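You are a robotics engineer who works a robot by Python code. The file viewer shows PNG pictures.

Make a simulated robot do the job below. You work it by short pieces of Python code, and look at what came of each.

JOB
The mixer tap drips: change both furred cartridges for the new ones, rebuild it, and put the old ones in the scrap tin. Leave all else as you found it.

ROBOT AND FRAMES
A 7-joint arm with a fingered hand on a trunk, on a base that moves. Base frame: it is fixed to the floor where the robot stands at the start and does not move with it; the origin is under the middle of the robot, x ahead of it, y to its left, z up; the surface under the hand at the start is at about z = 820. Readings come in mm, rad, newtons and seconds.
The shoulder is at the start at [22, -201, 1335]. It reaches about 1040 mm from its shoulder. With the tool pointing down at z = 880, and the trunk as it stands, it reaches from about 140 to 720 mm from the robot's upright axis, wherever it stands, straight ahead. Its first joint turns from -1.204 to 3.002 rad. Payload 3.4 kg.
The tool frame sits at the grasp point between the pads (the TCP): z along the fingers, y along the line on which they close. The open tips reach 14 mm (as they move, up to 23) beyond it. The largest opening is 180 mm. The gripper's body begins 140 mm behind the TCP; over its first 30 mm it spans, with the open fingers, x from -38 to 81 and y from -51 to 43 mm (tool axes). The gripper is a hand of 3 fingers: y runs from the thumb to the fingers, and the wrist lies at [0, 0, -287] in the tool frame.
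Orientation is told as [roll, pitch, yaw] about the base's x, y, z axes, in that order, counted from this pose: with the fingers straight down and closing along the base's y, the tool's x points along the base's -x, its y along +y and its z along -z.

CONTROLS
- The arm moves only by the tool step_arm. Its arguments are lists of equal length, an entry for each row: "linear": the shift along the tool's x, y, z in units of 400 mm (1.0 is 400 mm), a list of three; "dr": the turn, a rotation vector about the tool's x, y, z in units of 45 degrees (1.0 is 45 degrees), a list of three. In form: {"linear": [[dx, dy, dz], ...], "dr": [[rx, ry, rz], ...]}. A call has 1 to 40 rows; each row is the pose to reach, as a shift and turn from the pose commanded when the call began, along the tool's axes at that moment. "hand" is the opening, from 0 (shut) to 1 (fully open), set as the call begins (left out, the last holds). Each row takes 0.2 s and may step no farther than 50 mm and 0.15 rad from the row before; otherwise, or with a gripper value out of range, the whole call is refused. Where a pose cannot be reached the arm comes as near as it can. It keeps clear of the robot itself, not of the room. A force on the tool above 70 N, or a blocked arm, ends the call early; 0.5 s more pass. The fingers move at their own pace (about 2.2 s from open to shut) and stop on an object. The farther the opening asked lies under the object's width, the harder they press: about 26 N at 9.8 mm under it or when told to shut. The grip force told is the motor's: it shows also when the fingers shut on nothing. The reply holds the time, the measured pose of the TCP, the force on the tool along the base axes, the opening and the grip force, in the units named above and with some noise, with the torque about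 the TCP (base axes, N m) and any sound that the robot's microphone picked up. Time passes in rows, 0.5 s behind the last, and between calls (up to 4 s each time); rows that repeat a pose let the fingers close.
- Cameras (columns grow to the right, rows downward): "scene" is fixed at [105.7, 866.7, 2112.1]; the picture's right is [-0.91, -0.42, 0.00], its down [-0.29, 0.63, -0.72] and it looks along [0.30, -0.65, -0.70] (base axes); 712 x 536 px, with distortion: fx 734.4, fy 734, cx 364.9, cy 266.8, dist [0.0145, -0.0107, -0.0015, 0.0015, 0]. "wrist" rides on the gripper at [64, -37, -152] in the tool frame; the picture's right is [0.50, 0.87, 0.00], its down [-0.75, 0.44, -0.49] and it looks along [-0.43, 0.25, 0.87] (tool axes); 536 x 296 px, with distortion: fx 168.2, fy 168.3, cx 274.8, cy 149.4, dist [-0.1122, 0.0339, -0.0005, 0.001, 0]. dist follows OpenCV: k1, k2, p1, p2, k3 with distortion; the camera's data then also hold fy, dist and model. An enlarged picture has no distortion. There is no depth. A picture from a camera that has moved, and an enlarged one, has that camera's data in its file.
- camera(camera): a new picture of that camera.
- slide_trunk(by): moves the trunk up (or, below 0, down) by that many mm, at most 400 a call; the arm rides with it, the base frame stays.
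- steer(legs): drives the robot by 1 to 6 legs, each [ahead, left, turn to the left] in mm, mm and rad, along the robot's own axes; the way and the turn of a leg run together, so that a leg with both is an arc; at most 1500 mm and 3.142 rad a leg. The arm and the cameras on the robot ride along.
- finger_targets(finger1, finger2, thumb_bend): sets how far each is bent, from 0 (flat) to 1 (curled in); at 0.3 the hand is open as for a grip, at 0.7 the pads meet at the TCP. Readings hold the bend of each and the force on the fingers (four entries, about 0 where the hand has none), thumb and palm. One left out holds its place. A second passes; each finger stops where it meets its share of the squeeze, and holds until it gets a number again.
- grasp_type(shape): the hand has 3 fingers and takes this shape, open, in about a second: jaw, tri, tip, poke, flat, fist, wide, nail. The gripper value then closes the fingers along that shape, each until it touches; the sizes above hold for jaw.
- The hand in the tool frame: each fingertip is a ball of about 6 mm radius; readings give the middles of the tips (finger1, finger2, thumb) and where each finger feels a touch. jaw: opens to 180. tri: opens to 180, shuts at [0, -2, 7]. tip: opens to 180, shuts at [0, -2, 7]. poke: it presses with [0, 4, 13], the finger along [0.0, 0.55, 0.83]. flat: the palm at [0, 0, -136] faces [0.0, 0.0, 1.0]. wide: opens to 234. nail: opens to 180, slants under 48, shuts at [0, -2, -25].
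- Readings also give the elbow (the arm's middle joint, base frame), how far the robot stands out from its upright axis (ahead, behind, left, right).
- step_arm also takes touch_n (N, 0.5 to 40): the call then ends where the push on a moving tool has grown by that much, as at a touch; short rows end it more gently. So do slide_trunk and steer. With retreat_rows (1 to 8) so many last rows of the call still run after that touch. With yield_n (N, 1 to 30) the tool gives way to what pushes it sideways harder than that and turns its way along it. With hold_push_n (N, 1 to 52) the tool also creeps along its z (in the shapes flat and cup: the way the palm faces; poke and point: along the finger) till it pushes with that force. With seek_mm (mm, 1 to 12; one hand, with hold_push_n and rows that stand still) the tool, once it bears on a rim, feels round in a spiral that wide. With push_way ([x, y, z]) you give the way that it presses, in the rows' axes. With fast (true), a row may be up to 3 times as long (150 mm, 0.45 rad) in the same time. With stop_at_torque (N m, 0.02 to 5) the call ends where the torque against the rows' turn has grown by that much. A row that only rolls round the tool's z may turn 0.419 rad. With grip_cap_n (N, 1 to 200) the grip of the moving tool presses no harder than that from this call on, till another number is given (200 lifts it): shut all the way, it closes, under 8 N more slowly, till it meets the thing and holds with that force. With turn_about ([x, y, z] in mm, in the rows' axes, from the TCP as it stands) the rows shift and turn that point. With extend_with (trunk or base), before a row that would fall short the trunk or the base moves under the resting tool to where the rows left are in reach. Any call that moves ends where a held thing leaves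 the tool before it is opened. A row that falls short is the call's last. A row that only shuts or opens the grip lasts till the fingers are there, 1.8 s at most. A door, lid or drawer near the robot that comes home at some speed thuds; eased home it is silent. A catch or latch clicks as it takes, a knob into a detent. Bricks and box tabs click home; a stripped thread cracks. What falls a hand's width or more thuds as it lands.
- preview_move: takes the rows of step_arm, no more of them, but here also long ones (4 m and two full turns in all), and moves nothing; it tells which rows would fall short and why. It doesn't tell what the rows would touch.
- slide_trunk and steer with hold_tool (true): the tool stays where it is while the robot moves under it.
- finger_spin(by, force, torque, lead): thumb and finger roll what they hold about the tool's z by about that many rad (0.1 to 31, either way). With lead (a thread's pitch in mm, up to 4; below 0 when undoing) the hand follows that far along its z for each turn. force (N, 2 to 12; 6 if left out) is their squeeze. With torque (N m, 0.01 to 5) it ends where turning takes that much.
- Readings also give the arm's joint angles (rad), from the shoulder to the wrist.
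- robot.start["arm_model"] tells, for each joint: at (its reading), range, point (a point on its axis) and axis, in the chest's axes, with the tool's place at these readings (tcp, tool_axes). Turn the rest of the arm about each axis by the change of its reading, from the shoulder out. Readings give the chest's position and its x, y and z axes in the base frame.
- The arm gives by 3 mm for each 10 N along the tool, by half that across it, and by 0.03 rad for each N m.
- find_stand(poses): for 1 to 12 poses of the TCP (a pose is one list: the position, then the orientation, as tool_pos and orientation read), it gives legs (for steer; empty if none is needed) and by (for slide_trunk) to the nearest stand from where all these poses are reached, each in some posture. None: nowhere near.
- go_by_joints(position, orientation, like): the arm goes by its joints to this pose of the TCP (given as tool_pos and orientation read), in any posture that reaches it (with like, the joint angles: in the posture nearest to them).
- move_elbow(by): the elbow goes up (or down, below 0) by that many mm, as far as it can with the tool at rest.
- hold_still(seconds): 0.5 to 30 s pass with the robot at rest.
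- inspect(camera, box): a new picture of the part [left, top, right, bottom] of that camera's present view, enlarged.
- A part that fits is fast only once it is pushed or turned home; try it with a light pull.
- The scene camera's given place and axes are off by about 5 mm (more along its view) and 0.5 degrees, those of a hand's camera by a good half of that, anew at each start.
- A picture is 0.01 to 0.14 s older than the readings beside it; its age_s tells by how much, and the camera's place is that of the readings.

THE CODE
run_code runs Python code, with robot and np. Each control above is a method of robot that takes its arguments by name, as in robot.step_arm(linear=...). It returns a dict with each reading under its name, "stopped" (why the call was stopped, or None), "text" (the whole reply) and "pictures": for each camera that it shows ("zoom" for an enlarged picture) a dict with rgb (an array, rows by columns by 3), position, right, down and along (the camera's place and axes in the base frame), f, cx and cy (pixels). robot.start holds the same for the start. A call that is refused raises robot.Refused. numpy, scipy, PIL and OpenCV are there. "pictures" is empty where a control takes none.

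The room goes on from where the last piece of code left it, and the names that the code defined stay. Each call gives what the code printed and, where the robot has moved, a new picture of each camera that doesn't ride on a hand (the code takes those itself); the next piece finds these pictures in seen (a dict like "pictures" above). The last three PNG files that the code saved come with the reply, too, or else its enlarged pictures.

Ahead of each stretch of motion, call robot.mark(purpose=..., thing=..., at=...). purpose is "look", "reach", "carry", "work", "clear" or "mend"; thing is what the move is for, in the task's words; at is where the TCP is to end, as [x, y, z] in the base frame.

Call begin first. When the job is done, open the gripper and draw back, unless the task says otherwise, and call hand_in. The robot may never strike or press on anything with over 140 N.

Request:
begin()

```text
The code runs in /workdir/runs/start0.
t: 0.0
tool_pos: [320.4, -569.3, 1058.5]
orientation: [0.0, 0.001, 0.001]
ft_force: [-0.4, 0.3, -0.3]
torque: [-0.03, 0.02, -0.02]
width: 179.8
grip_force: 0.0
shape: jaw
bend: [0.3, 0.3, 0.3]
finger forces: [0.0, 0.1, 0.0, 0.0, 0.0, 0.0]
fingertips: [[82.8, 48.0, 6.9], [-83.0, 48.3, 7.0], [-0.2, -96.5, 6.6]]
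joint angles: [1.576, 1.834, -1.525, 2.157, 1.59, -1.609, -1.251]
elbow: [-49.4, -580.4, 1338.2]
trunk travel left (down, up): [-441.0, 102.0]
robot x, y, heading: [3.3, 0.2, 0.002]
stands out: [413.0, 274.0, 258.0, 674.0]
chest position: [3.2, -8.7, 1335.2]
chest axes: [[1.0, 0.0, -0.0067], [0.0, 1.0, 0.0064], [0.0067, -0.0064, 1.0]]
at 0 s; pictures: scene
```

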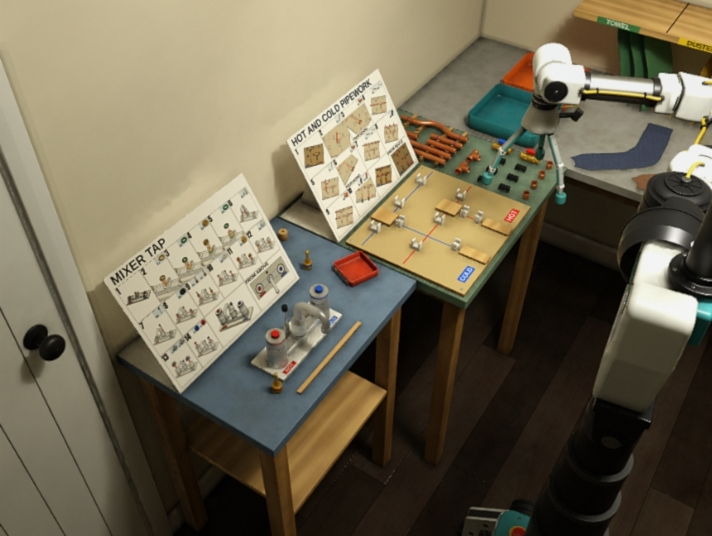

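```python
from PIL import Image
print(robot.start.keys())
print({k:v for k,v in robot.start.items() if k not in ('pictures','text')})
r=robot.inspect(camera='scene',box=[95,165,305,400]); Image.fromarray(r['pictures']['zoom']['rgb']).save('a.png')
print(r['text']); print(r['pictures']['zoom']['rgb'].shape)
r=robot.inspect(camera='scene',box=[235,270,375,405]); Image.fromarray(r['pictures']['zoom']['rgb']).save('b.png')
r=robot.inspect(camera='scene',box=[265,210,395,310]); Image.fromarray(r['pictures']['zoom']['rgb']).save('c.png')
```

```text
dict_keys(['stopped', 'text', 't', 'tool_pos', 'orientation', 'ft_force', 'torque', 'width', 'grip_force', 'shape', 'bend', 'finger forces', 'fingertips', 'joint angles', 'elbow', 'trunk travel left (down, up)', 'robot x, y, heading', 'stands out', 'chest position', 'chest axes', 'pictures', 'arm_model'])
{'stopped': None, 't': 0.0, 'tool_pos': [320.4, -569.3, 1058.5], 'orientation': [0.0, 0.001, 0.001], 'ft_force': [-0.4, 0.3, -0.3], 'torque': [-0.03, 0.02, -0.02], 'width': 179.8, 'grip_force': 0.0, 'shape': 'jaw', 'bend': [0.3, 0.3, 0.3], 'finger forces': [0.0, 0.1, 0.0, 0.0, 0.0, 0.0], 'fingertips': [[82.8, 48.0, 6.9], [-83.0, 48.3, 7.0], [-0.2, -96.5, 6.6]], 'joint angles': [1.576, 1.834, -1.525, 2.157, 1.59, -1.609, -1.251], 'elbow': [-49.4, -580.4, 1338.2], 'trunk travel left (down, up)': [-441.0, 102.0], 'robot x, y, heading': [3.3, 0.2, 0.002], 'stands out': [413.0, 274.0, 258.0, 674.0], 'chest position': [3.2, -8.7, 1335.2], 'chest axes': [[1.0, 0.0, -0.0067], [0.0, 1.0, 0.0064], [0.0067, -0.0064, 1.0]], 'arm_model': {'at': [1.57568, 1.83486, -1.52612, 2.15653, 1.58965, -1.60937, -1.25105], 'range': [[-1.15192, 2.96706], [-0.40143, 2.56563], [-2.56563, 2.56563], [0.03491, 2.51327], [-2.86234, 2.86234], [-2.00713, 2.00713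], [-3.00197, 3.00197]], 'point': [[18.9, -117.5, 1.3], [18.9, -192.4, 1.8], [-11.3, -303.9, 2.4], [-50.6, -572.2, 5.3], [67.2, -566.7, 10.9], [317.1, -553.2, 21.7], [317.4, -553.9, -33.3]], 'axis': [[0.0, -1.0, 0.0064], [0.0058, -0.0064, -1.0], [-0.2611, -0.9653, 0.0047], [-0.0489, 0.018, 0.9986], [0.9477, 0.3165, 0.0407], [0.3162, -0.9486, 0.0137], [0.0064, -0.0124, -0.9999]], 'slides': [False, False, False, False, False, False, False], 'tcp': [318.9, -556.8, -265.5], 'tool_axes': [[-1.0, -0.002, -0.0064], [-0.0019, 0.9999, -0.0124], [0.0064, -0.0124, -0.9999]]}}
2.29 times; it has an f, cx and cy of its own
(539, 712, 3)
at 0 s; pictures: a.png, b.png, c.png
```

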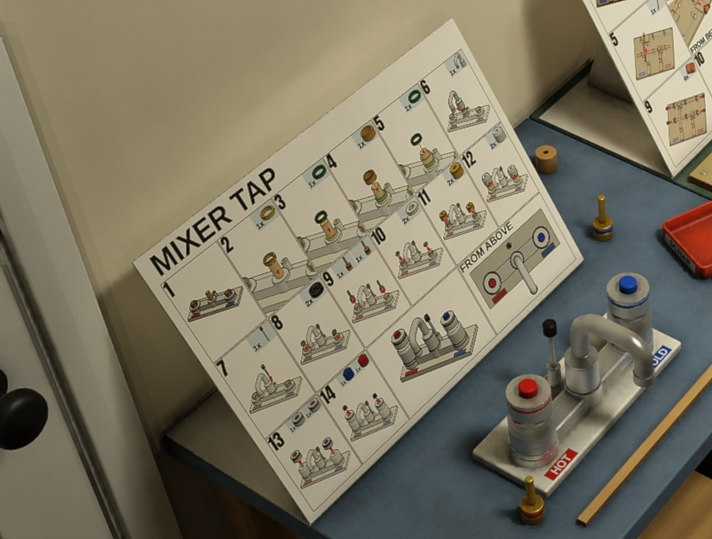

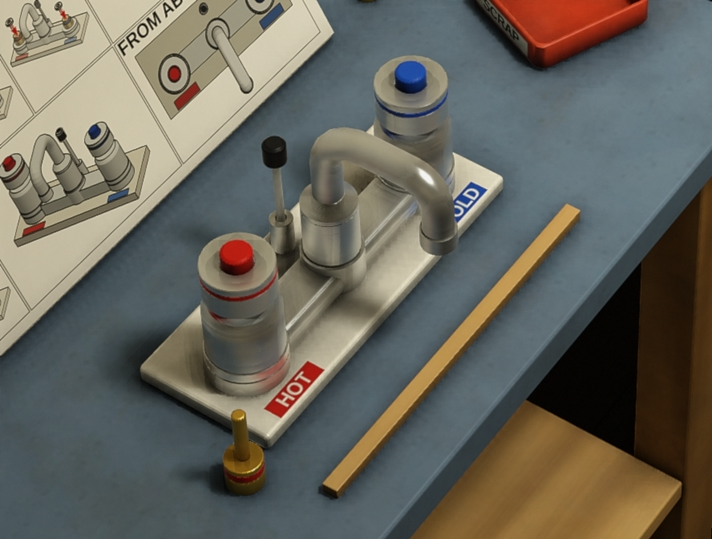

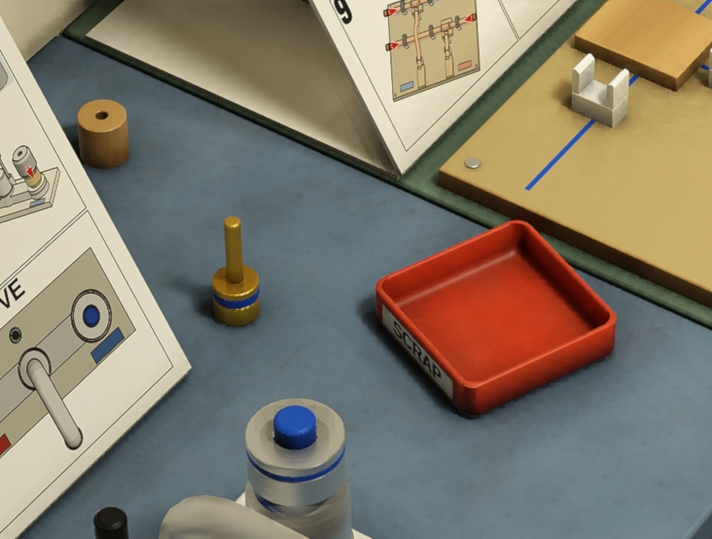

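```python
import cv2
def zoom(box,name=None,cam='scene'):
    r=robot.inspect(camera=cam,box=box); p=r['pictures']['zoom']
    if name: Image.fromarray(p['rgb']).save(name)
    return p
z=zoom([140,235,230,325],'a.png'); print({k:v for k,v in z.items() if k!='rgb'})
z=zoom([195,195,285,285],'b.png')
z=zoom([135,300,225,390],'c.png')
```

```text
{'position': array([ 105.7,  866.7, 2112.1]), 'right': array([-0.9095, -0.4158,  0.    ]), 'down': array([-0.2893,  0.6327, -0.7184]), 'along': array([ 0.2987, -0.6533, -0.6957]), 'f': 4391.9, 'cx': 1432.0, 'cy': 189.9, 'age_s': 0.028}
at 0 s; pictures: a.png, b.png, c.png
```

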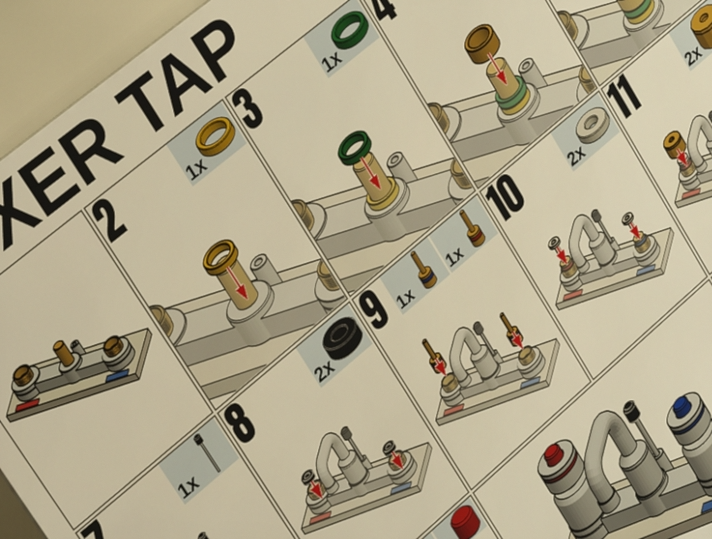

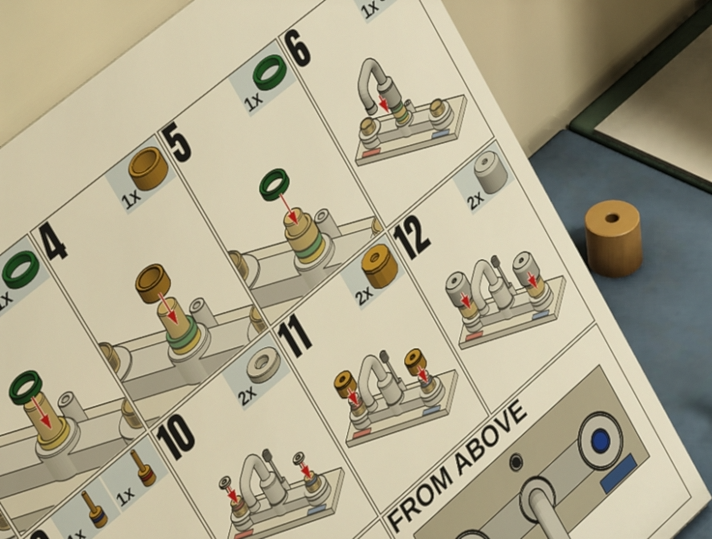

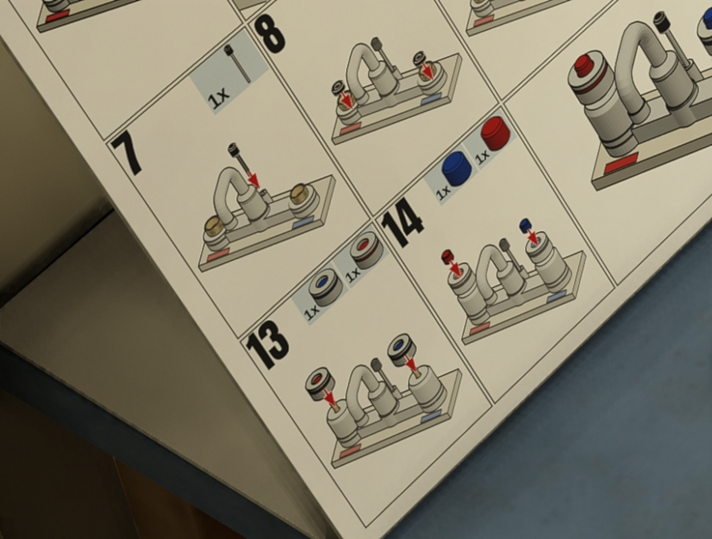

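```python
def up(box,name,crop=None,s=2):
    p=zoom(box)
    im=p['rgb']
    # central crop: box area at 6x
    cxp=(box[0]+box[2])/2; w=(box[2]-box[0])*6; h=(box[3]-box[1])*6
    H,W=im.shape[:2]
    x0=int(max(0,W/2-w/2)); y0=int(max(0,H/2-h/2))
    c=im[y0:y0+int(h),x0:x0+int(w)]
    c=cv2.resize(c,None,fx=s,fy=s,interpolation=cv2.INTER_CUBIC)
    Image.fromarray(c).save(name); return p
p=up([175,255,235,315],'a.png',s=2); print(p['f'])
p=up([220,220,280,280],'b.png',s=2)
p=up([155,325,215,385],'c.png',s=2)
```

```text
6587.8
at 0 s; pictures: a.png, b.png, c.png
```

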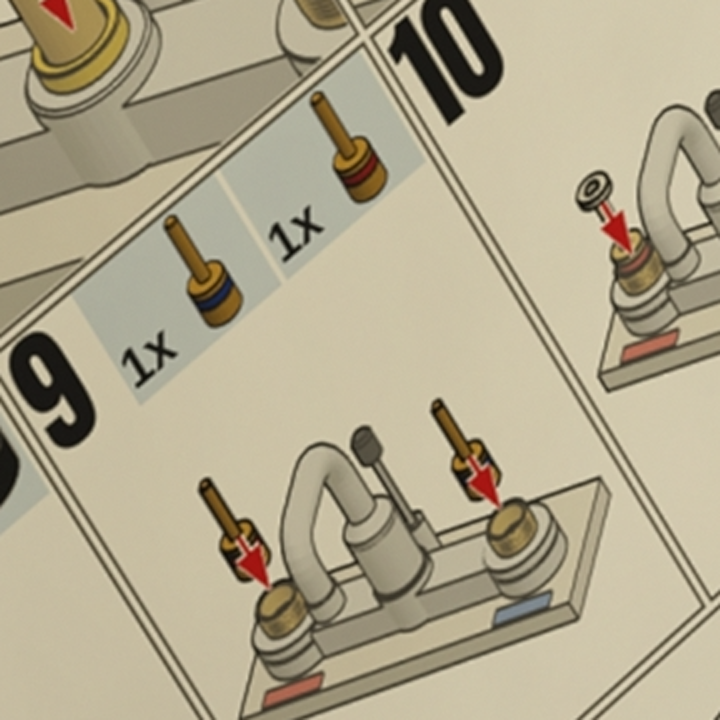

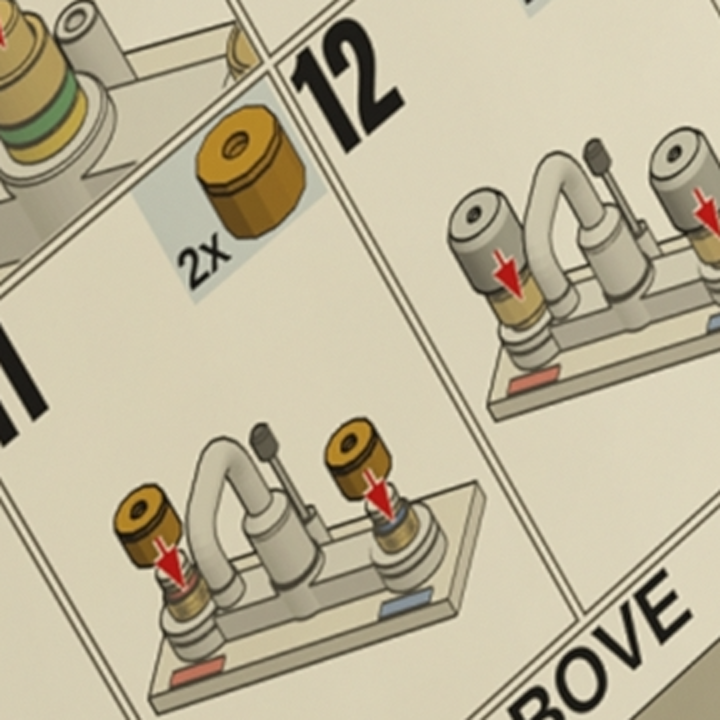

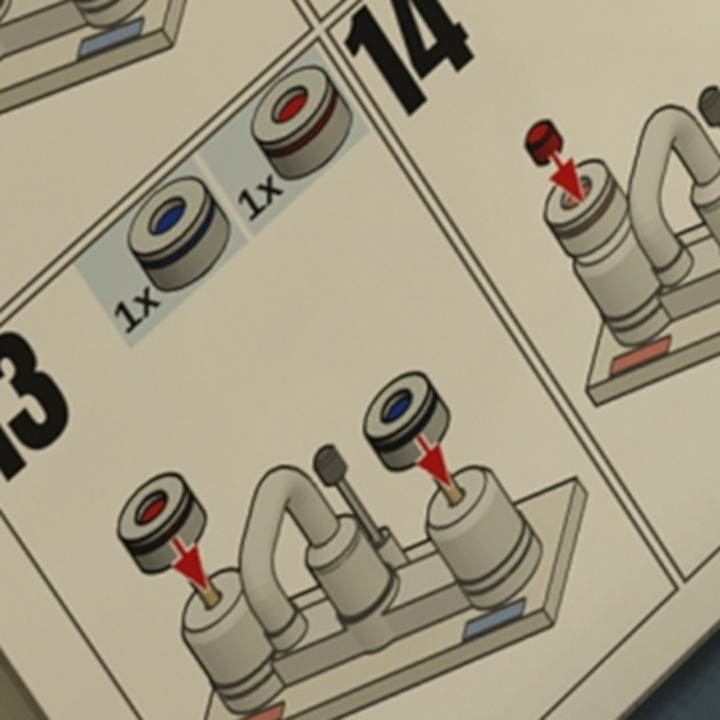

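```python
p1=up([250,320,310,400],'a.png',s=2); print(p1['f'],p1['cx'],p1['cy'])
p2=up([285,275,345,345],'b.png',s=2); print(p2['f'],p2['cx'],p2['cy'])
p3=up([270,220,330,280],'c.png',s=2); print(p3['f'],p3['cx'],p3['cy'])
```

```text
4940.9 927.6 -358.6
5646.7 739.8 -63.0
6587.8 938.1 420.0
at 0 s; pictures: a.png, b.png, c.png
```

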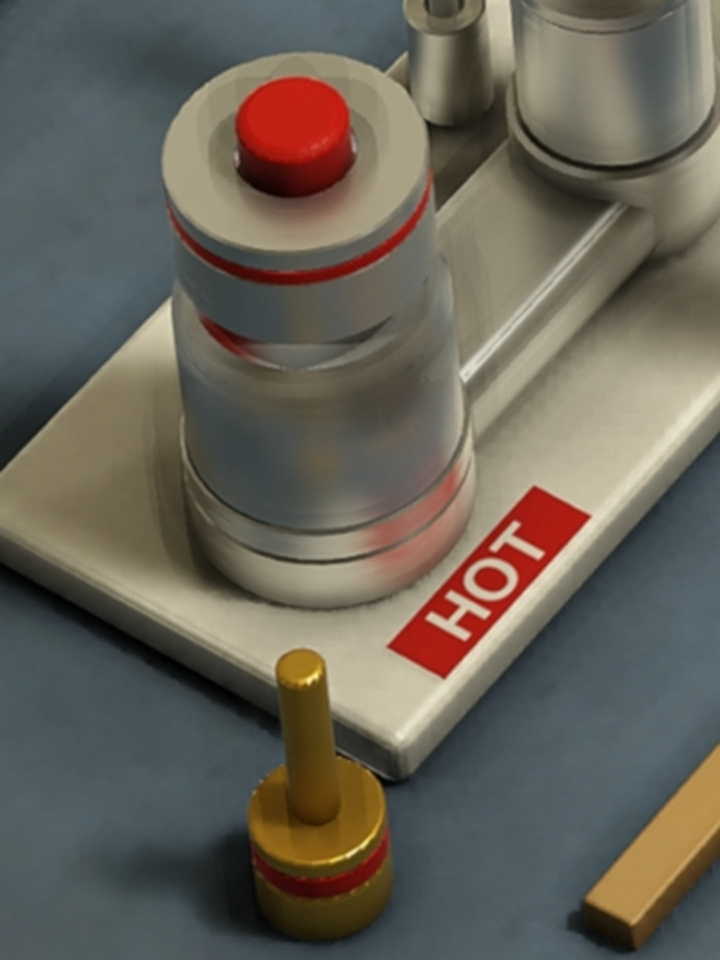

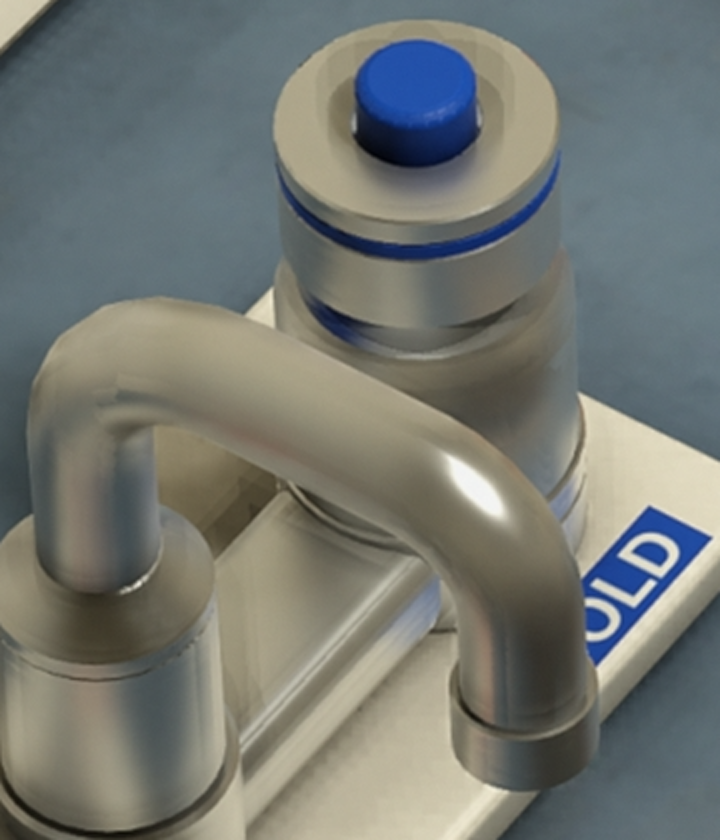

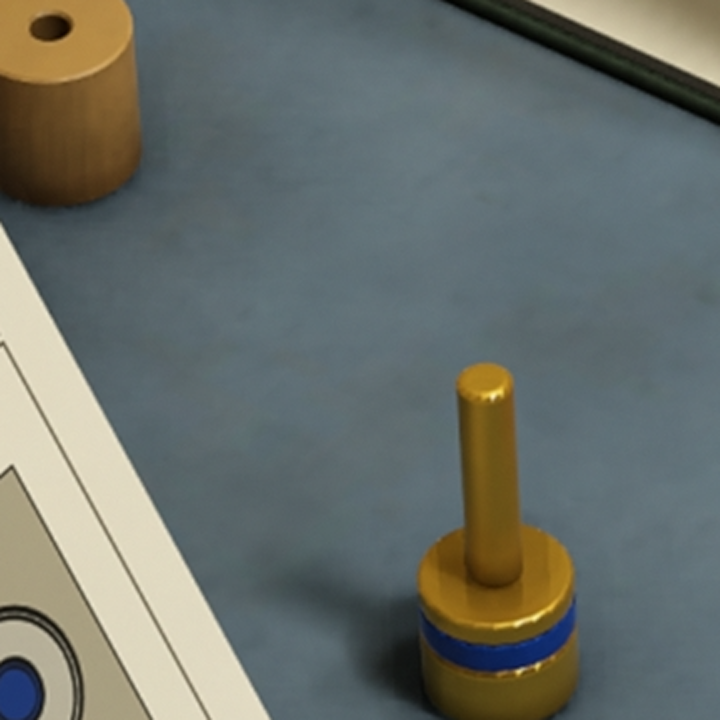

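```python
def ray(p,u,v):
    if p.get('dist') is not None and np.any(np.array(p.get('dist'))!=0):
        K=np.array([[p['f'],0,p['cx']],[0,p.get('fy',p['f']),p['cy']],[0,0,1.]])
        xy=cv2.undistortPointsIter(np.array([[[u,v]]],float),K,np.array(p['dist'],float),None,None,(3,100,1e-9))[0,0]
    else:
        xy=[(u-p['cx'])/p['f'],(v-p['cy'])/p['f']]
    d=np.array(p['right'])*xy[0]+np.array(p['down'])*xy[1]+np.array(p['along'])
    return np.array(p['position'],float),d/np.linalg.norm(d)
def onz(p,u,v,z):
    o,d=ray(p,u,v); return o+d*(z-o[2])/d[2]
def proj(p,X):
    X=np.atleast_2d(np.array(X,float))-np.array(p['position'])
    c=np.stack([X@np.array(p['right']),X@np.array(p['down']),X@np.array(p['along'])],1)
    if p.get('dist') is not None:
        K=np.array([[p['f'],0,p['cx']],[0,p.get('fy',p['f']),p['cy']],[0,0,1.]])
        return cv2.projectPoints(c,np.zeros(3),np.zeros(3),K,np.array(p['dist'],float))[0][:,0]
    return np.stack([p['cx']+p['f']*c[:,0]/c[:,2],p['cy']+p['f']*c[:,1]/c[:,2]],1)
S=robot.start['pictures']['scene']; S0=S
print({k:v for k,v in S.items() if k!='rgb'})
for n,(u,v) in dict(tabFL=(275,449),tabFR=(416,281),tabBL=(118,355),hotcart=(276,389),coldcart=(308,267),tin=(356,272),wood=(283,238),hotbase=(277,364),coldbase=(319,317),stick1=(299,392),stick2=(359,323),boardL=(180,393),boardR=(299,277),greenFL=(465,300)).items():
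    print(n,onz(S,u,v,820).round())
w=robot.camera(camera='wrist')['pictures']['wrist']; Image.fromarray(w['rgb']).resize((1072,592)).save('a.png')
print({k:v for k,v in w.items() if k!='rgb'})
Image.fromarray(S['rgb']).resize((1424,1072),Image.LANCZOS).save('b.png')
```

```text
{'position': array([ 105.7,  866.7, 2112.1]), 'right': array([-0.9095, -0.4158,  0.    ]), 'down': array([-0.2893,  0.6327, -0.7184]), 'along': array([ 0.2987, -0.6533, -0.6957]), 'f': 734.4, 'cx': 364.9, 'cy': 266.8, 'fy': 734.0, 'dist': array([ 0.0145, -0.0107, -0.0015,  0.0015,  0.    ]), 'model': 'radial', 'age_s': 0.028}
tabFL [606. 209. 820.]
tabFR [ 524. -353.  820.]
tabBL [1047.  144.  820.]
hotcart [677.  78. 820.]
coldcart [ 791. -286.  820.]
tin [ 673. -320.  820.]
wood [ 902. -356.  820.]
hotbase [709.  18. 820.]
coldbase [ 688. -146.  820.]
stick1 [628.  65. 820.]
stick2 [ 594. -169.  820.]
boardL [860. 173. 820.]
boardR [ 795. -245.  820.]
greenFL [ 393. -342.  820.]
{'position': array([ 257.9, -609.3, 1211.6]), 'right': array([-0.5022,  0.8647,  0.0026]), 'down': array([0.7537, 0.4362, 0.4917]), 'along': array([ 0.4239,  0.2489, -0.8708]), 'f': 168.2, 'cx': 274.8, 'cy': 149.4, 'fy': 168.3, 'dist': array([-0.1122,  0.0339, -0.0005,  0.001 ,  0.    ]), 'model': 'radial', 'age_s': 0.045}
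at 0 s; pictures: a.png, b.png
```

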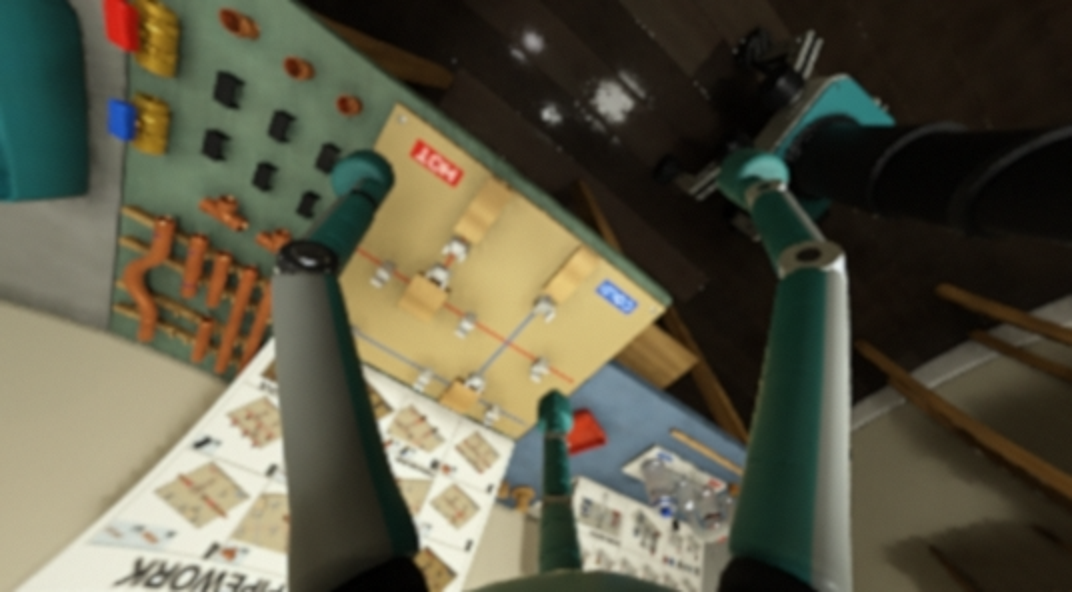

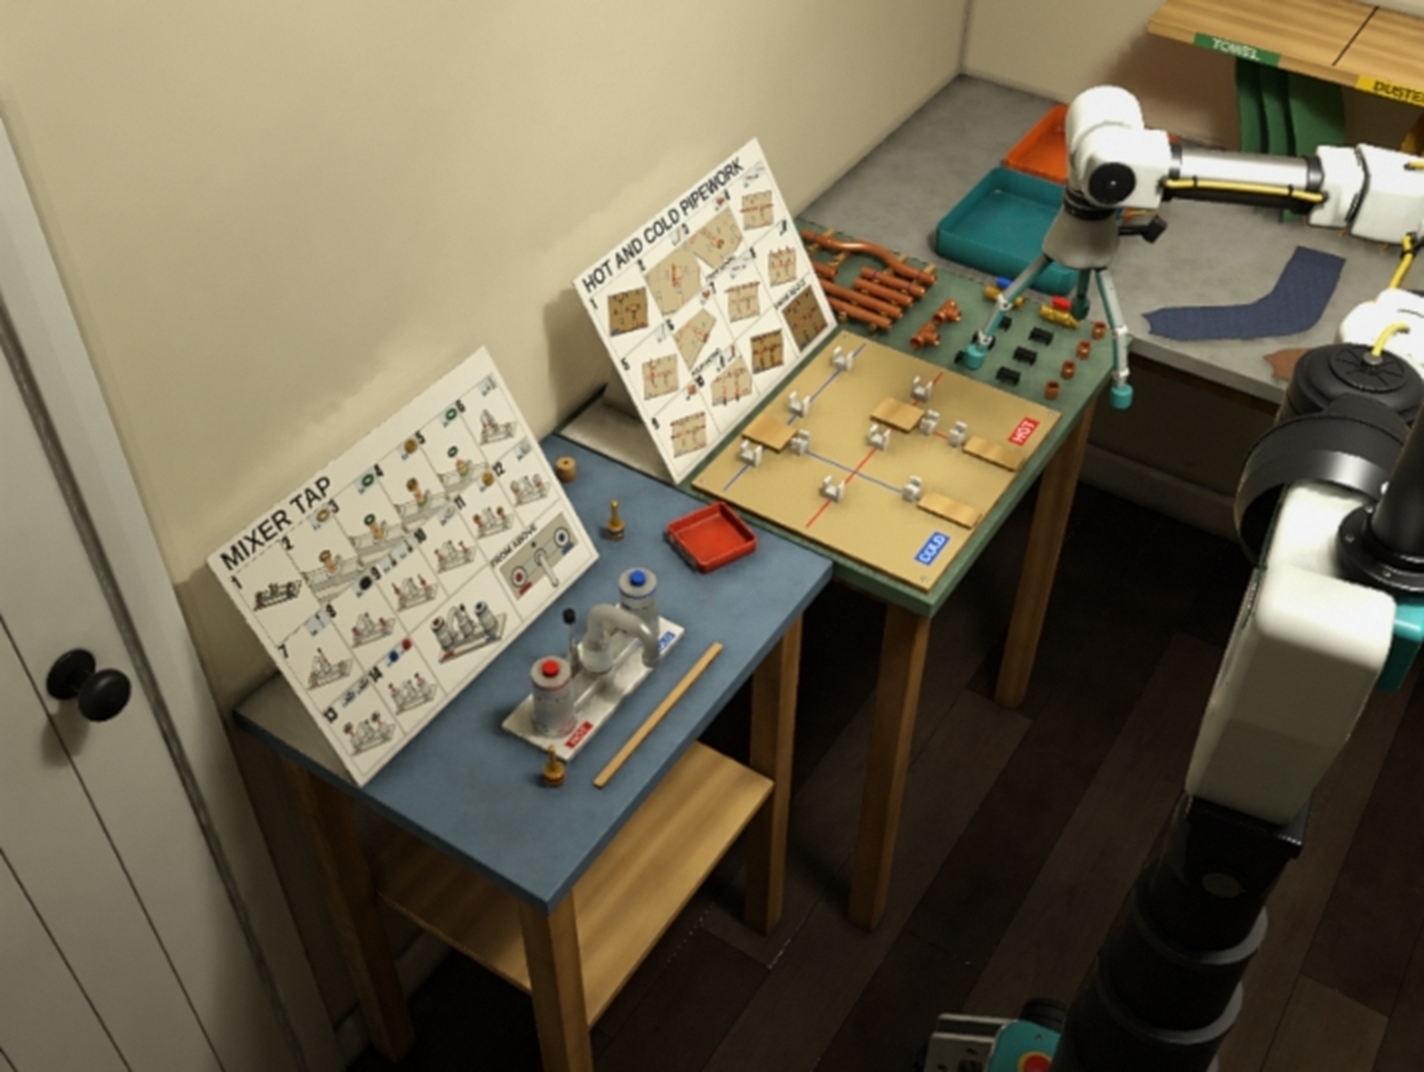

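```python
wz=zoom([275,185,385,285],'a.png',cam='wrist'); print({k:v for k,v in wz.items() if k!='rgb'}, wz['rgb'].shape)
sz=zoom([240,240,400,410],'b.png'); print({k:v for k,v in sz.items() if k!='rgb'}, sz['rgb'].shape)
```

```text
{'position': array([ 257.9, -609.3, 1211.6]), 'right': array([-0.5022,  0.8647,  0.0026]), 'down': array([0.7537, 0.4362, 0.4917]), 'along': array([ 0.4239,  0.2489, -0.8708]), 'f': 437.3, 'cx': 110.9, 'cy': -93.1, 'age_s': 0.045} (294, 536, 3)
{'position': array([ 105.7,  866.7, 2112.1]), 'right': array([-0.9095, -0.4158,  0.    ]), 'down': array([-0.2893,  0.6327, -0.7184]), 'along': array([ 0.2987, -0.6533, -0.6957]), 'f': 2325.1, 'cx': 498.3, 'cy': 84.7, 'age_s': 0.028} (539, 712, 3)
at 0 s; pictures: a.png, b.png
```

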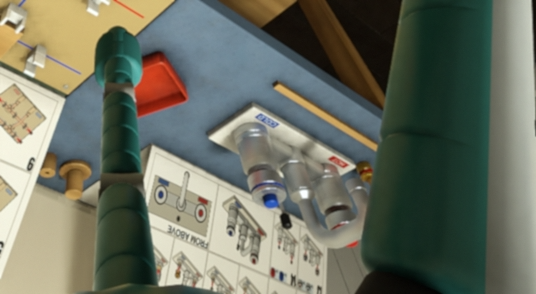

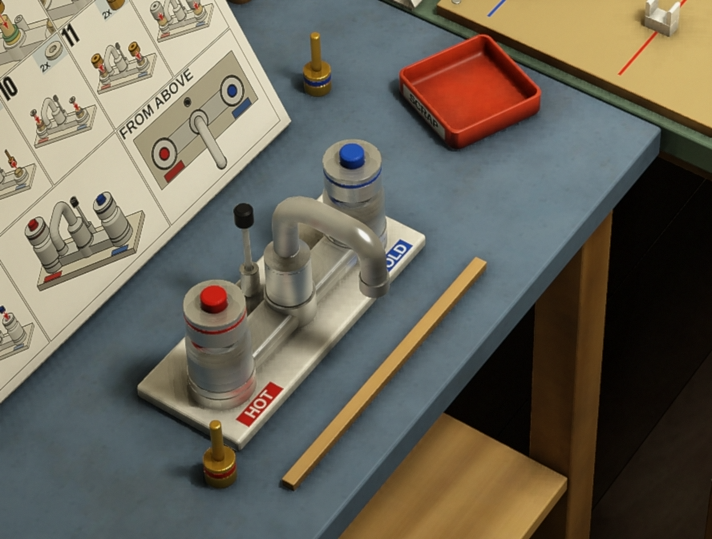

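```python
def tri(obs):
    A=np.zeros((3,3));b=np.zeros(3);R=[]
    for p,u,v in obs:
        o,d=ray(p,u,v);M=np.eye(3)-np.outer(d,d);A+=M;b+=M@o;R.append((o,M))
    X=np.linalg.solve(A,b)
    return X.round(1),[round(float(np.linalg.norm(M@(X-o))),1) for o,M in R]
print('bluecap',tri([(wz,271,203),(sz,352,151)]))
print('stick end',tri([(wz,275,85),(sz,481,261)]))
print('plate corner',tri([(wz,254,103),(sz,425,236)]))
print('board corner',tri([(wz,152,146),(sz,291,122)]))
print('knob',tri([(wz,287,225),(sz,244,209)]))
print('tin',tri([(wz,187,98),(sz,453,135)]))
wz2=zoom([240,225,290,275],'a.png',cam='wrist')
wz3=zoom([305,215,375,280],'b.png',cam='wrist')
```

```text
bluecap (array([ 675.3, -139.4,  921.9]), [7.9, 7.9])
stick end (array([ 585.9, -166.5,  819.3]), [8.2, 8.2])
plate corner (array([ 631.1, -168.1,  821.2]), [10.7, 10.7])
board corner (array([ 784.3, -235.7,  818.5]), [7.2, 7.2])
knob (array([723.2, -66.2, 911.1]), [8.1, 8.1])
tin (array([ 655.8, -264.6,  831. ]), [8.3, 8.3])
at 0 s; pictures: a.png, b.png
```

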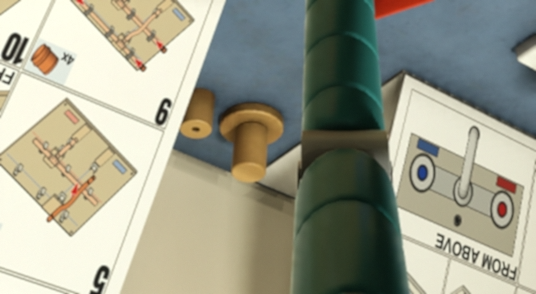

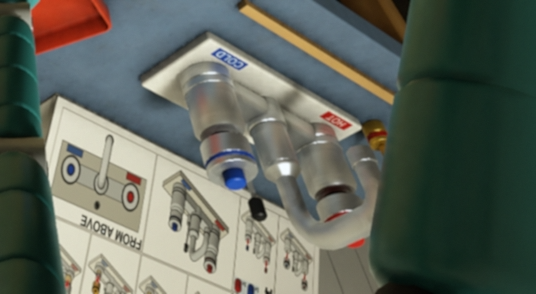

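```python
hz=zoom([470,110,590,215],'a.png')
hz2=zoom([150,60,215,150],'b.png',cam='wrist')
hz3=zoom([245,185,310,250],'c.png',cam='wrist')
print(robot.start['text'])
import inspect as _i
print([m for m in dir(robot) if not m.startswith('_')])
```

```text
t: 0.0
tool_pos: [320.4, -569.3, 1058.5]
orientation: [0.0, 0.001, 0.001]
ft_force: [-0.4, 0.3, -0.3]
torque: [-0.03, 0.02, -0.02]
width: 179.8
grip_force: 0.0
shape: jaw
bend: [0.3, 0.3, 0.3]
finger forces: [0.0, 0.1, 0.0, 0.0, 0.0, 0.0]
fingertips: [[82.8, 48.0, 6.9], [-83.0, 48.3, 7.0], [-0.2, -96.5, 6.6]]
joint angles: [1.576, 1.834, -1.525, 2.157, 1.59, -1.609, -1.251]
elbow: [-49.4, -580.4, 1338.2]
trunk travel left (down, up): [-441.0, 102.0]
robot x, y, heading: [3.3, 0.2, 0.002]
stands out: [413.0, 274.0, 258.0, 674.0]
chest position: [3.2, -8.7, 1335.2]
chest axes: [[1.0, 0.0, -0.0067], [0.0, 1.0, 0.0064], [0.0067, -0.0064, 1.0]]
['Refused', 'start']
at 0 s; pictures: a.png, b.png, c.png
```

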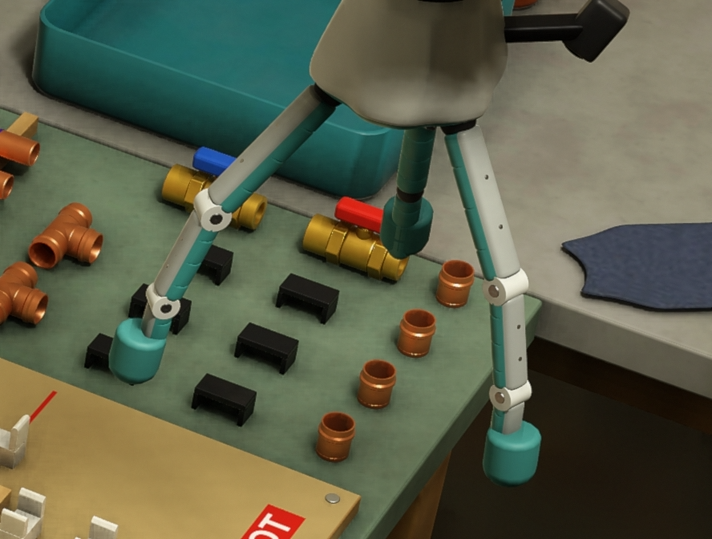

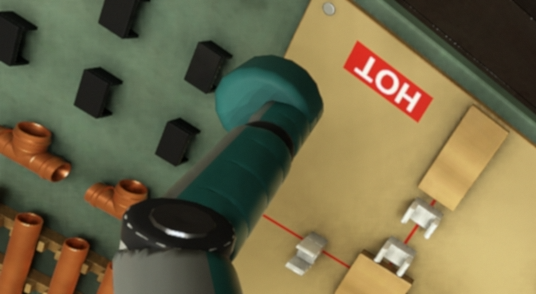

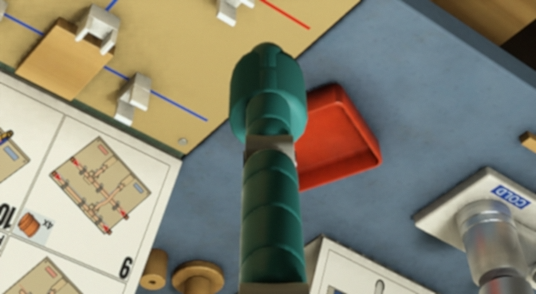

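```python
def ortho(p,x0,x1,y0,y1,z,s=2,grid=50):
    # up = +x, left = +y
    xs=np.arange(x1,x0,-1/s); ys=np.arange(y1,y0,-1/s)
    X,Y=np.meshgrid(xs,ys,indexing='ij')
    uv=proj(p,np.stack([X.ravel(),Y.ravel(),np.full(X.size,z)],1)).reshape(X.shape+(2,)).astype(np.float32)
    im=cv2.remap(p['rgb'],uv[...,0],uv[...,1],cv2.INTER_CUBIC).copy()
    if grid:
        for x in np.arange(np.ceil(x0/grid)*grid,x1,grid):
            r=int((x1-x)*s); im[r,::3]=(255,255,0); cv2.putText(im,str(int(x)),(2,r-2),0,0.4,(255,255,255),1)
        for y in np.arange(np.ceil(y0/grid)*grid,y1,grid):
            c=int((y1-y)*s); im[::3,c]=(255,255,0); cv2.putText(im,str(int(y)),(c+2,12),0,0.4,(255,255,255),1)
    return im
sb=zoom([150,215,425,460])
Image.fromarray(ortho(sb,480,960,-430,250,820,s=1.8)).save('a.png')
hz=zoom([478,165,508,190],'b.png')
hz=zoom([545,180,575,210],'c.png')
```

```text
at 0 s; pictures: a.png, b.png, c.png
```

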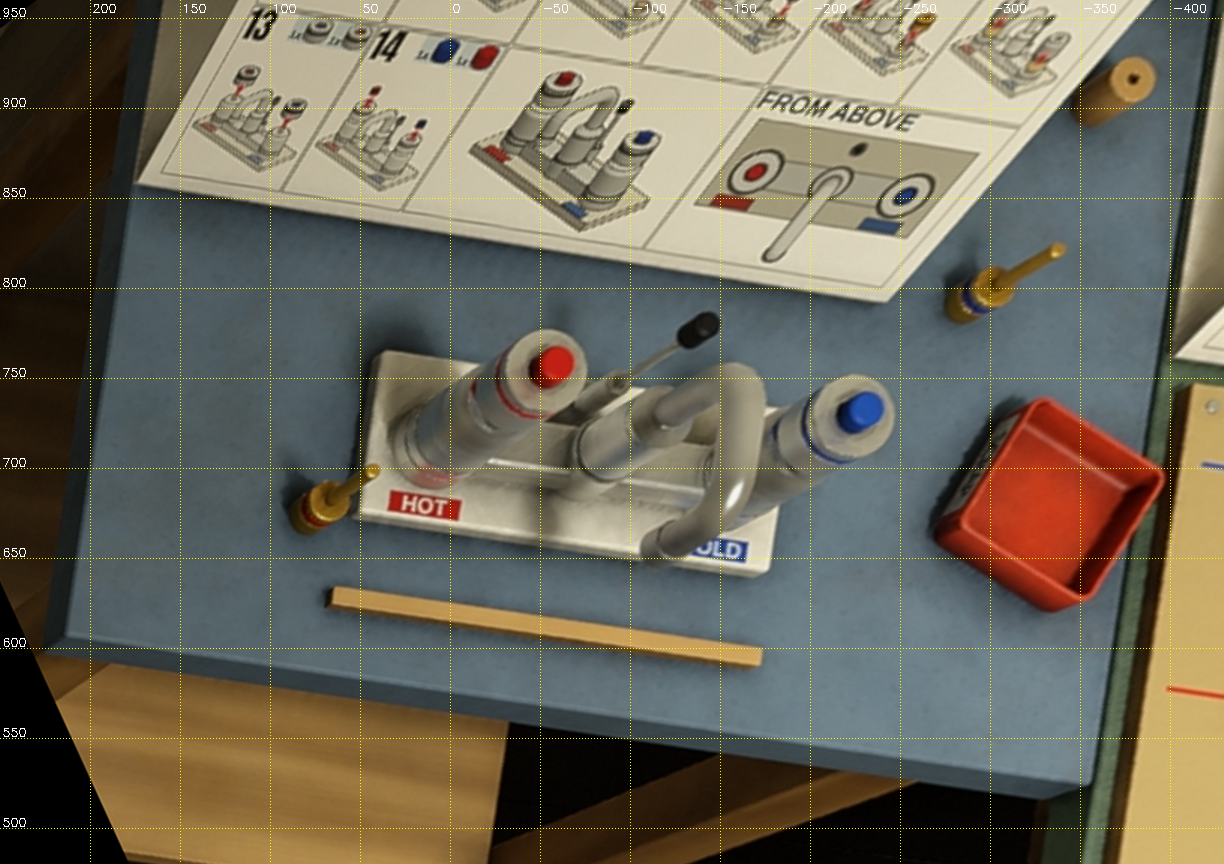

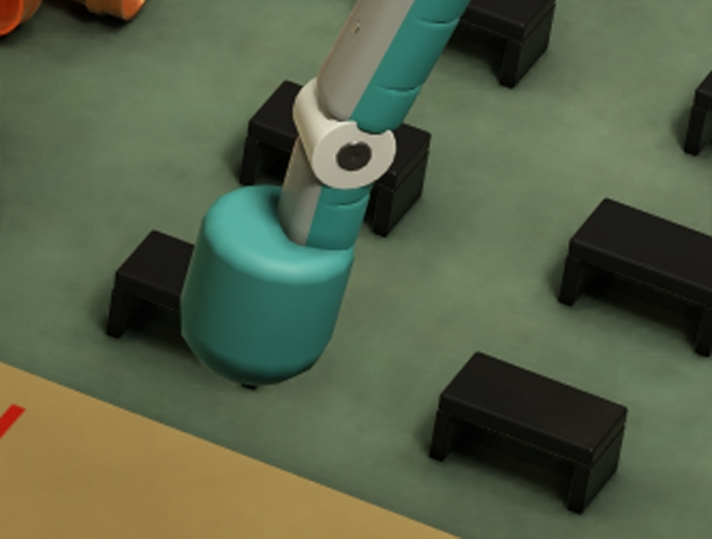

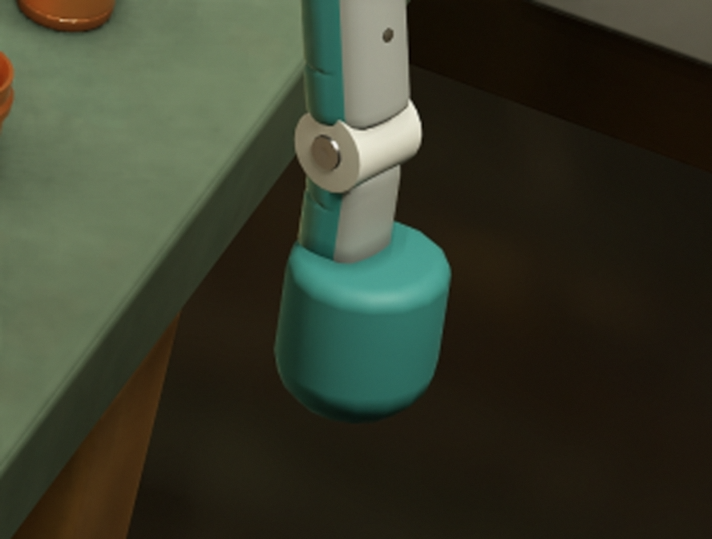

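```python
def crop(p,box,s=2):
    w=(box[2]-box[0])*6; h=(box[3]-box[1])*6; H,W=p['rgb'].shape[:2]
    x0=int(max(0,W/2-w/2)); y0=int(max(0,H/2-h/2))
    q=dict(p); q['rgb']=cv2.resize(p['rgb'][y0:y0+int(h),x0:x0+int(w)],None,fx=s,fy=s,interpolation=cv2.INTER_CUBIC)
    q['f']=p['f']*s; q['cx']=(p['cx']-x0+0.5)*s-0.5; q['cy']=(p['cy']-y0+0.5)*s-0.5
    return q
def big(p,s=2):
    q=dict(p); q['rgb']=cv2.resize(p['rgb'],None,fx=s,fy=s,interpolation=cv2.INTER_CUBIC)
    q['f']=p['f']*s; q['cx']=(p['cx']+0.5)*s-0.5; q['cy']=(p['cy']+0.5)*s-0.5
    if 'fy' in p: q['fy']=p['fy']*s
    return q
def circ(c,r,z,n=72):
    a=np.linspace(0,2*np.pi,n); return np.stack([c[0]+r*np.cos(a),c[1]+r*np.sin(a),np.full(n,z)],1)
def draw(p,rings,name,col=(0,255,0)):
    im=p['rgb'].copy()
    for c,r,z in rings:
        for u,v in proj(p,circ(c,r,z,60)):
            if abs(u)<1e4 and abs(v)<1e4: cv2.circle(im,(int(round(u)),int(round(v))),1,col,-1)
    Image.fromarray(im).save(name)
def zon(p,u,v,c):
    o,d=ray(p,u,v); t=((c[0]-o[0])*d[0]+(c[1]-o[1])*d[1])/(d[0]**2+d[1]**2); X=o+t*d
    return X.round(1)
def size(p,px,X): return px/p['f']*((np.array(X)-p['position'])@p['along'])
q1=crop(p1,[250,320,310,400]); q2=crop(p2,[285,275,345,345])
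cb=onz(q1,324,884,820); print('cart base',cb,size(q1,142,cb))
print('cart body top',zon(q1,318,808,cb),'stem top',zon(q1,301,667,cb),size(q1,50,cb))
print('plate corner bottom',onz(q1,400,781,820)); print('plate top',zon(q1,399,742,onz(q1,400,781,820)))
hb=onz(q1,331,492,828); print('hot base',hb,size(q1,290,hb))
for n,u,v,w in [('captop',293,118,113),('handletop',297,152,268),('handlebot',305,240,262),('shroudbot',325,425,280),('flange',328,450,290)]:
    X=zon(q1,u,v,hb); print(n,X,size(q1,w,X))
zc=zon(q1,293,118,hb)[2]
print('cold cap',onz(q2,416,83,zc))
```

```text
cart base [673.51317496  79.27019571 820.        ] 22.746722988082652
cart body top [672.9  78.9 839.9] stem top [672.6  78.6 876.1] 8.009409502846005
plate corner bottom [672.4127247   56.33571943 820.        ]
plate top [671.9  56.  830.2]
hot base [708.06710132  14.44591439 828.        ] 47.836970492741095
captop [706.7  13.5 921.8] 17.8960993553806
handletop [706.7  13.5 913.5] 42.600448808921456
handlebot [707.2  13.8 892. ] 42.0420461636544
shroudbot [707.7  14.2 845.3] 45.84783691230343
flange [707.7  14.2 838.9] 47.61592605598171
cold cap [ 683.32203831 -144.70796034  921.8       ]
at 0 s; pictures: none, as the robot has not moved
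```

```python
bz=zoom([440,450,640,536],'a.png')
bw=zoom([310,0,470,130],'b.png',cam='wrist')
P=[[707,13,960,0,0,0],[683,-145,850,0,0,0],[790,-286,860,0,0,0],[790,150,835,0,0,0],[560,-280,835,0,0,0],[640,170,835,0,0,0]]
r=robot.find_stand(poses=P); print(r['text'])
```

```text
legs: [[225.0, 75.0, 0.0]]
by: -100.0
at 0 s; pictures: scene, a.png, b.png
```

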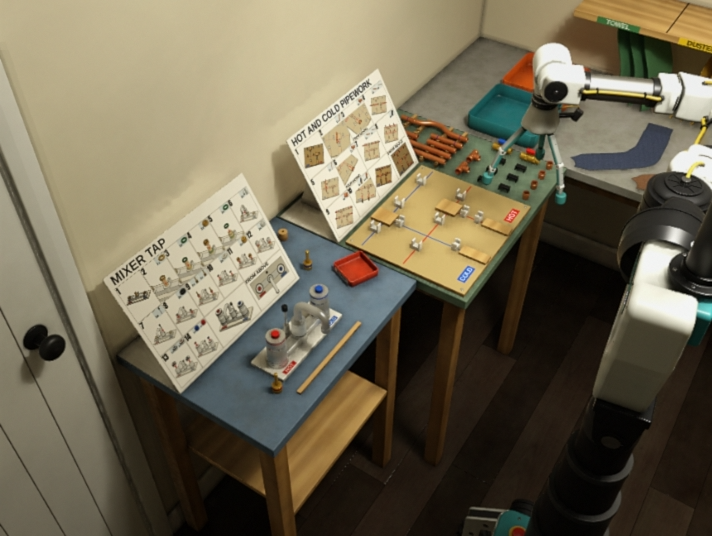

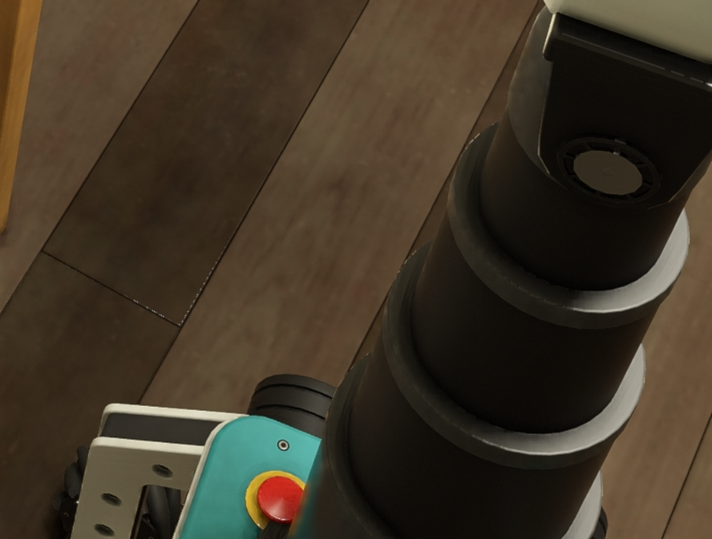

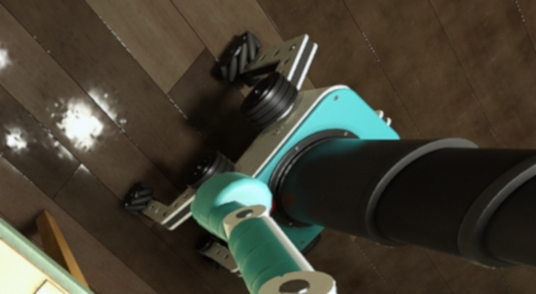

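```python
from scipy.spatial.transform import Rotation as Rot
from scipy.optimize import least_squares
print('wheel',onz(bw,125,200,50).round(),onz(bw,215,70,50).round())
AM=robot.start['arm_model']
R0=np.diag([-1.,1.,-1.])
def Rof(o): return Rot.from_euler('xyz',o).as_matrix()@R0
def fk(q):
    T=np.eye(4)
    for i in range(7):
        a=np.array(AM['axis'][i]);a=a/np.linalg.norm(a);p=np.array(AM['point'][i])
        R=Rot.from_rotvec(a*(q[i]-AM['at'][i])).as_matrix()
        M=np.eye(4);M[:3,:3]=R;M[:3,3]=p-R@p;T=T@M
    return T[:3,:3]@np.array(AM['tcp'])+T[:3,3],T[:3,:3]@np.array(AM['tool_axes']).T
rng=np.array(AM['range'])
def ik(pos,yaw,chest,q0):
    Rt=Rof([0,0,yaw])
    def f(q):
        p,R=fk(q); return np.r_[p+chest-pos,300*Rot.from_matrix(R@Rt.T).as_rotvec(),0.5*(q-q0)]
    s=least_squares(f,q0,bounds=(rng[:,0]+.08,rng[:,1]-.08)); return s.x,np.linalg.norm(s.fun[:6])
q0=np.array(AM['at'])
for ch in ([215,120,1335],[225,110,1255]):
    print(ch)
    for p in P+[[650,-60,1000]]:
        q,e=ik(np.array(p[:3],float),0.52,np.array(ch,float),q0); print(p[:3],q.round(2),round(e,1))
```

```text
wheel [ 223. -216.   50.] [-162. -217.   50.]
[215, 120, 1335]
[707, 13, 960] [ 1.39  0.74 -1.61  2.08  1.38 -1.49 -0.74] 0.0
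[683, -145, 850] [ 1.2   1.05 -1.7   2.05  1.19 -1.26 -1.03] 0.0
[790, -286, 860] [ 1.28  1.01 -1.65  1.54  1.42 -1.23 -1.53] 0.0
[790, 150, 835] [ 1.24  0.27 -1.68  1.48  1.27 -1.34 -0.83] 0.0
[560, -280, 835] [ 1.18  1.48 -1.86  2.22  1.09 -1.07 -1.22] 0.0
[640, 170, 835] [ 1.13  0.38 -1.7   1.96  1.08 -1.46 -0.46] 0.0
[650, -60, 1000] [ 1.45  1.   -1.59  2.32  1.44 -1.52 -0.77] 0.0
[225, 110, 1255]
[707, 13, 960] [ 1.53  0.74 -1.56  2.14  1.54 -1.57 -0.69] 0.0
[683, -145, 850] [ 1.33  1.1  -1.65  2.18  1.32 -1.39 -0.99] 0.0
[790, -286, 860] [ 1.39  1.08 -1.62  1.69  1.47 -1.37 -1.47] 0.0
[790, 150, 835] [ 1.35  0.3  -1.64  1.61  1.36 -1.45 -0.76] 0.0
[560, -280, 835] [ 1.32  1.58 -1.79  2.38  1.22 -1.25 -1.24] 0.0
[640, 170, 835] [ 1.27  0.38 -1.65  2.08  1.23 -1.54 -0.37] 0.0
[650, -60, 1000] [ 1.61  0.99 -1.52  2.35  1.65 -1.61 -0.73] 0.0
at 0 s; pictures: none, as the robot has not moved
```

```python
LOG=[]
def brief(r,extra=False):
    global last
    last=r; LOG.append({k:v for k,v in r.items() if k!='pictures'})
    print('t',r.get('t'),'pos',r['tool_pos'],'ori',r['orientation'],'F',r['ft_force'],'T',r['torque'],'w',r['width'],'g',r['grip_force'],'stop:',r['stopped'])
    known=('t:','tool_pos','orientation','ft_force','torque:','width','grip_force','shape','bend','finger forces','fingertips','joint angles','elbow','trunk travel','robot x','stands out','chest ')
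    for l in r['text'].split('\n'):
        if extra or not l.startswith(known): print('   ',l)
    if not extra: print('    tips',r['fingertips'],'ff',r['finger forces'])
    return r
robot.mark(purpose='reach',thing='mixer tap',at=[532,-449,1058])
r=brief(robot.steer(legs=[[212,120,0]]),True)
```

```text
t 2.4 pos [533.0, -451.1, 1059.0] ori [0.002, 0.001, 0.001] F [-0.8, 0.5, 0.3] T [0.02, -0.05, 0.01] w 179.8 g 0.0 stop: None
    t: 2.4
    tool_pos: [533.0, -451.1, 1059.0]
    orientation: [0.002, 0.001, 0.001]
    ft_force: [-0.8, 0.5, 0.3]
    torque: [0.02, -0.05, 0.01]
    width: 179.8
    grip_force: 0.0
    shape: jaw
    bend: [0.3, 0.3, 0.3]
    finger forces: [0.0, 0.1, 0.0, 0.1, 0.0, 0.0]
    fingertips: [[82.8, 48.0, 6.9], [-83.0, 48.3, 7.0], [-0.2, -96.5, 6.6]]
    joint angles: [1.574, 1.834, -1.525, 2.155, 1.59, -1.609, -1.251]
    elbow: [163.7, -459.6, 1336.0]
    trunk travel left (down, up): [-441.0, 102.0]
    robot x, y, heading: [214.3, 121.9, -0.001]
    stands out: [413.0, 291.0, 265.0, 674.0]
    chest position: [216.1, 111.2, 1334.8]
    chest axes: [[1.0, -0.0002, -0.0066], [0.0002, 1.0, 0.0065], [0.0066, -0.0065, 1.0]]
at 2 s; pictures: scene
```

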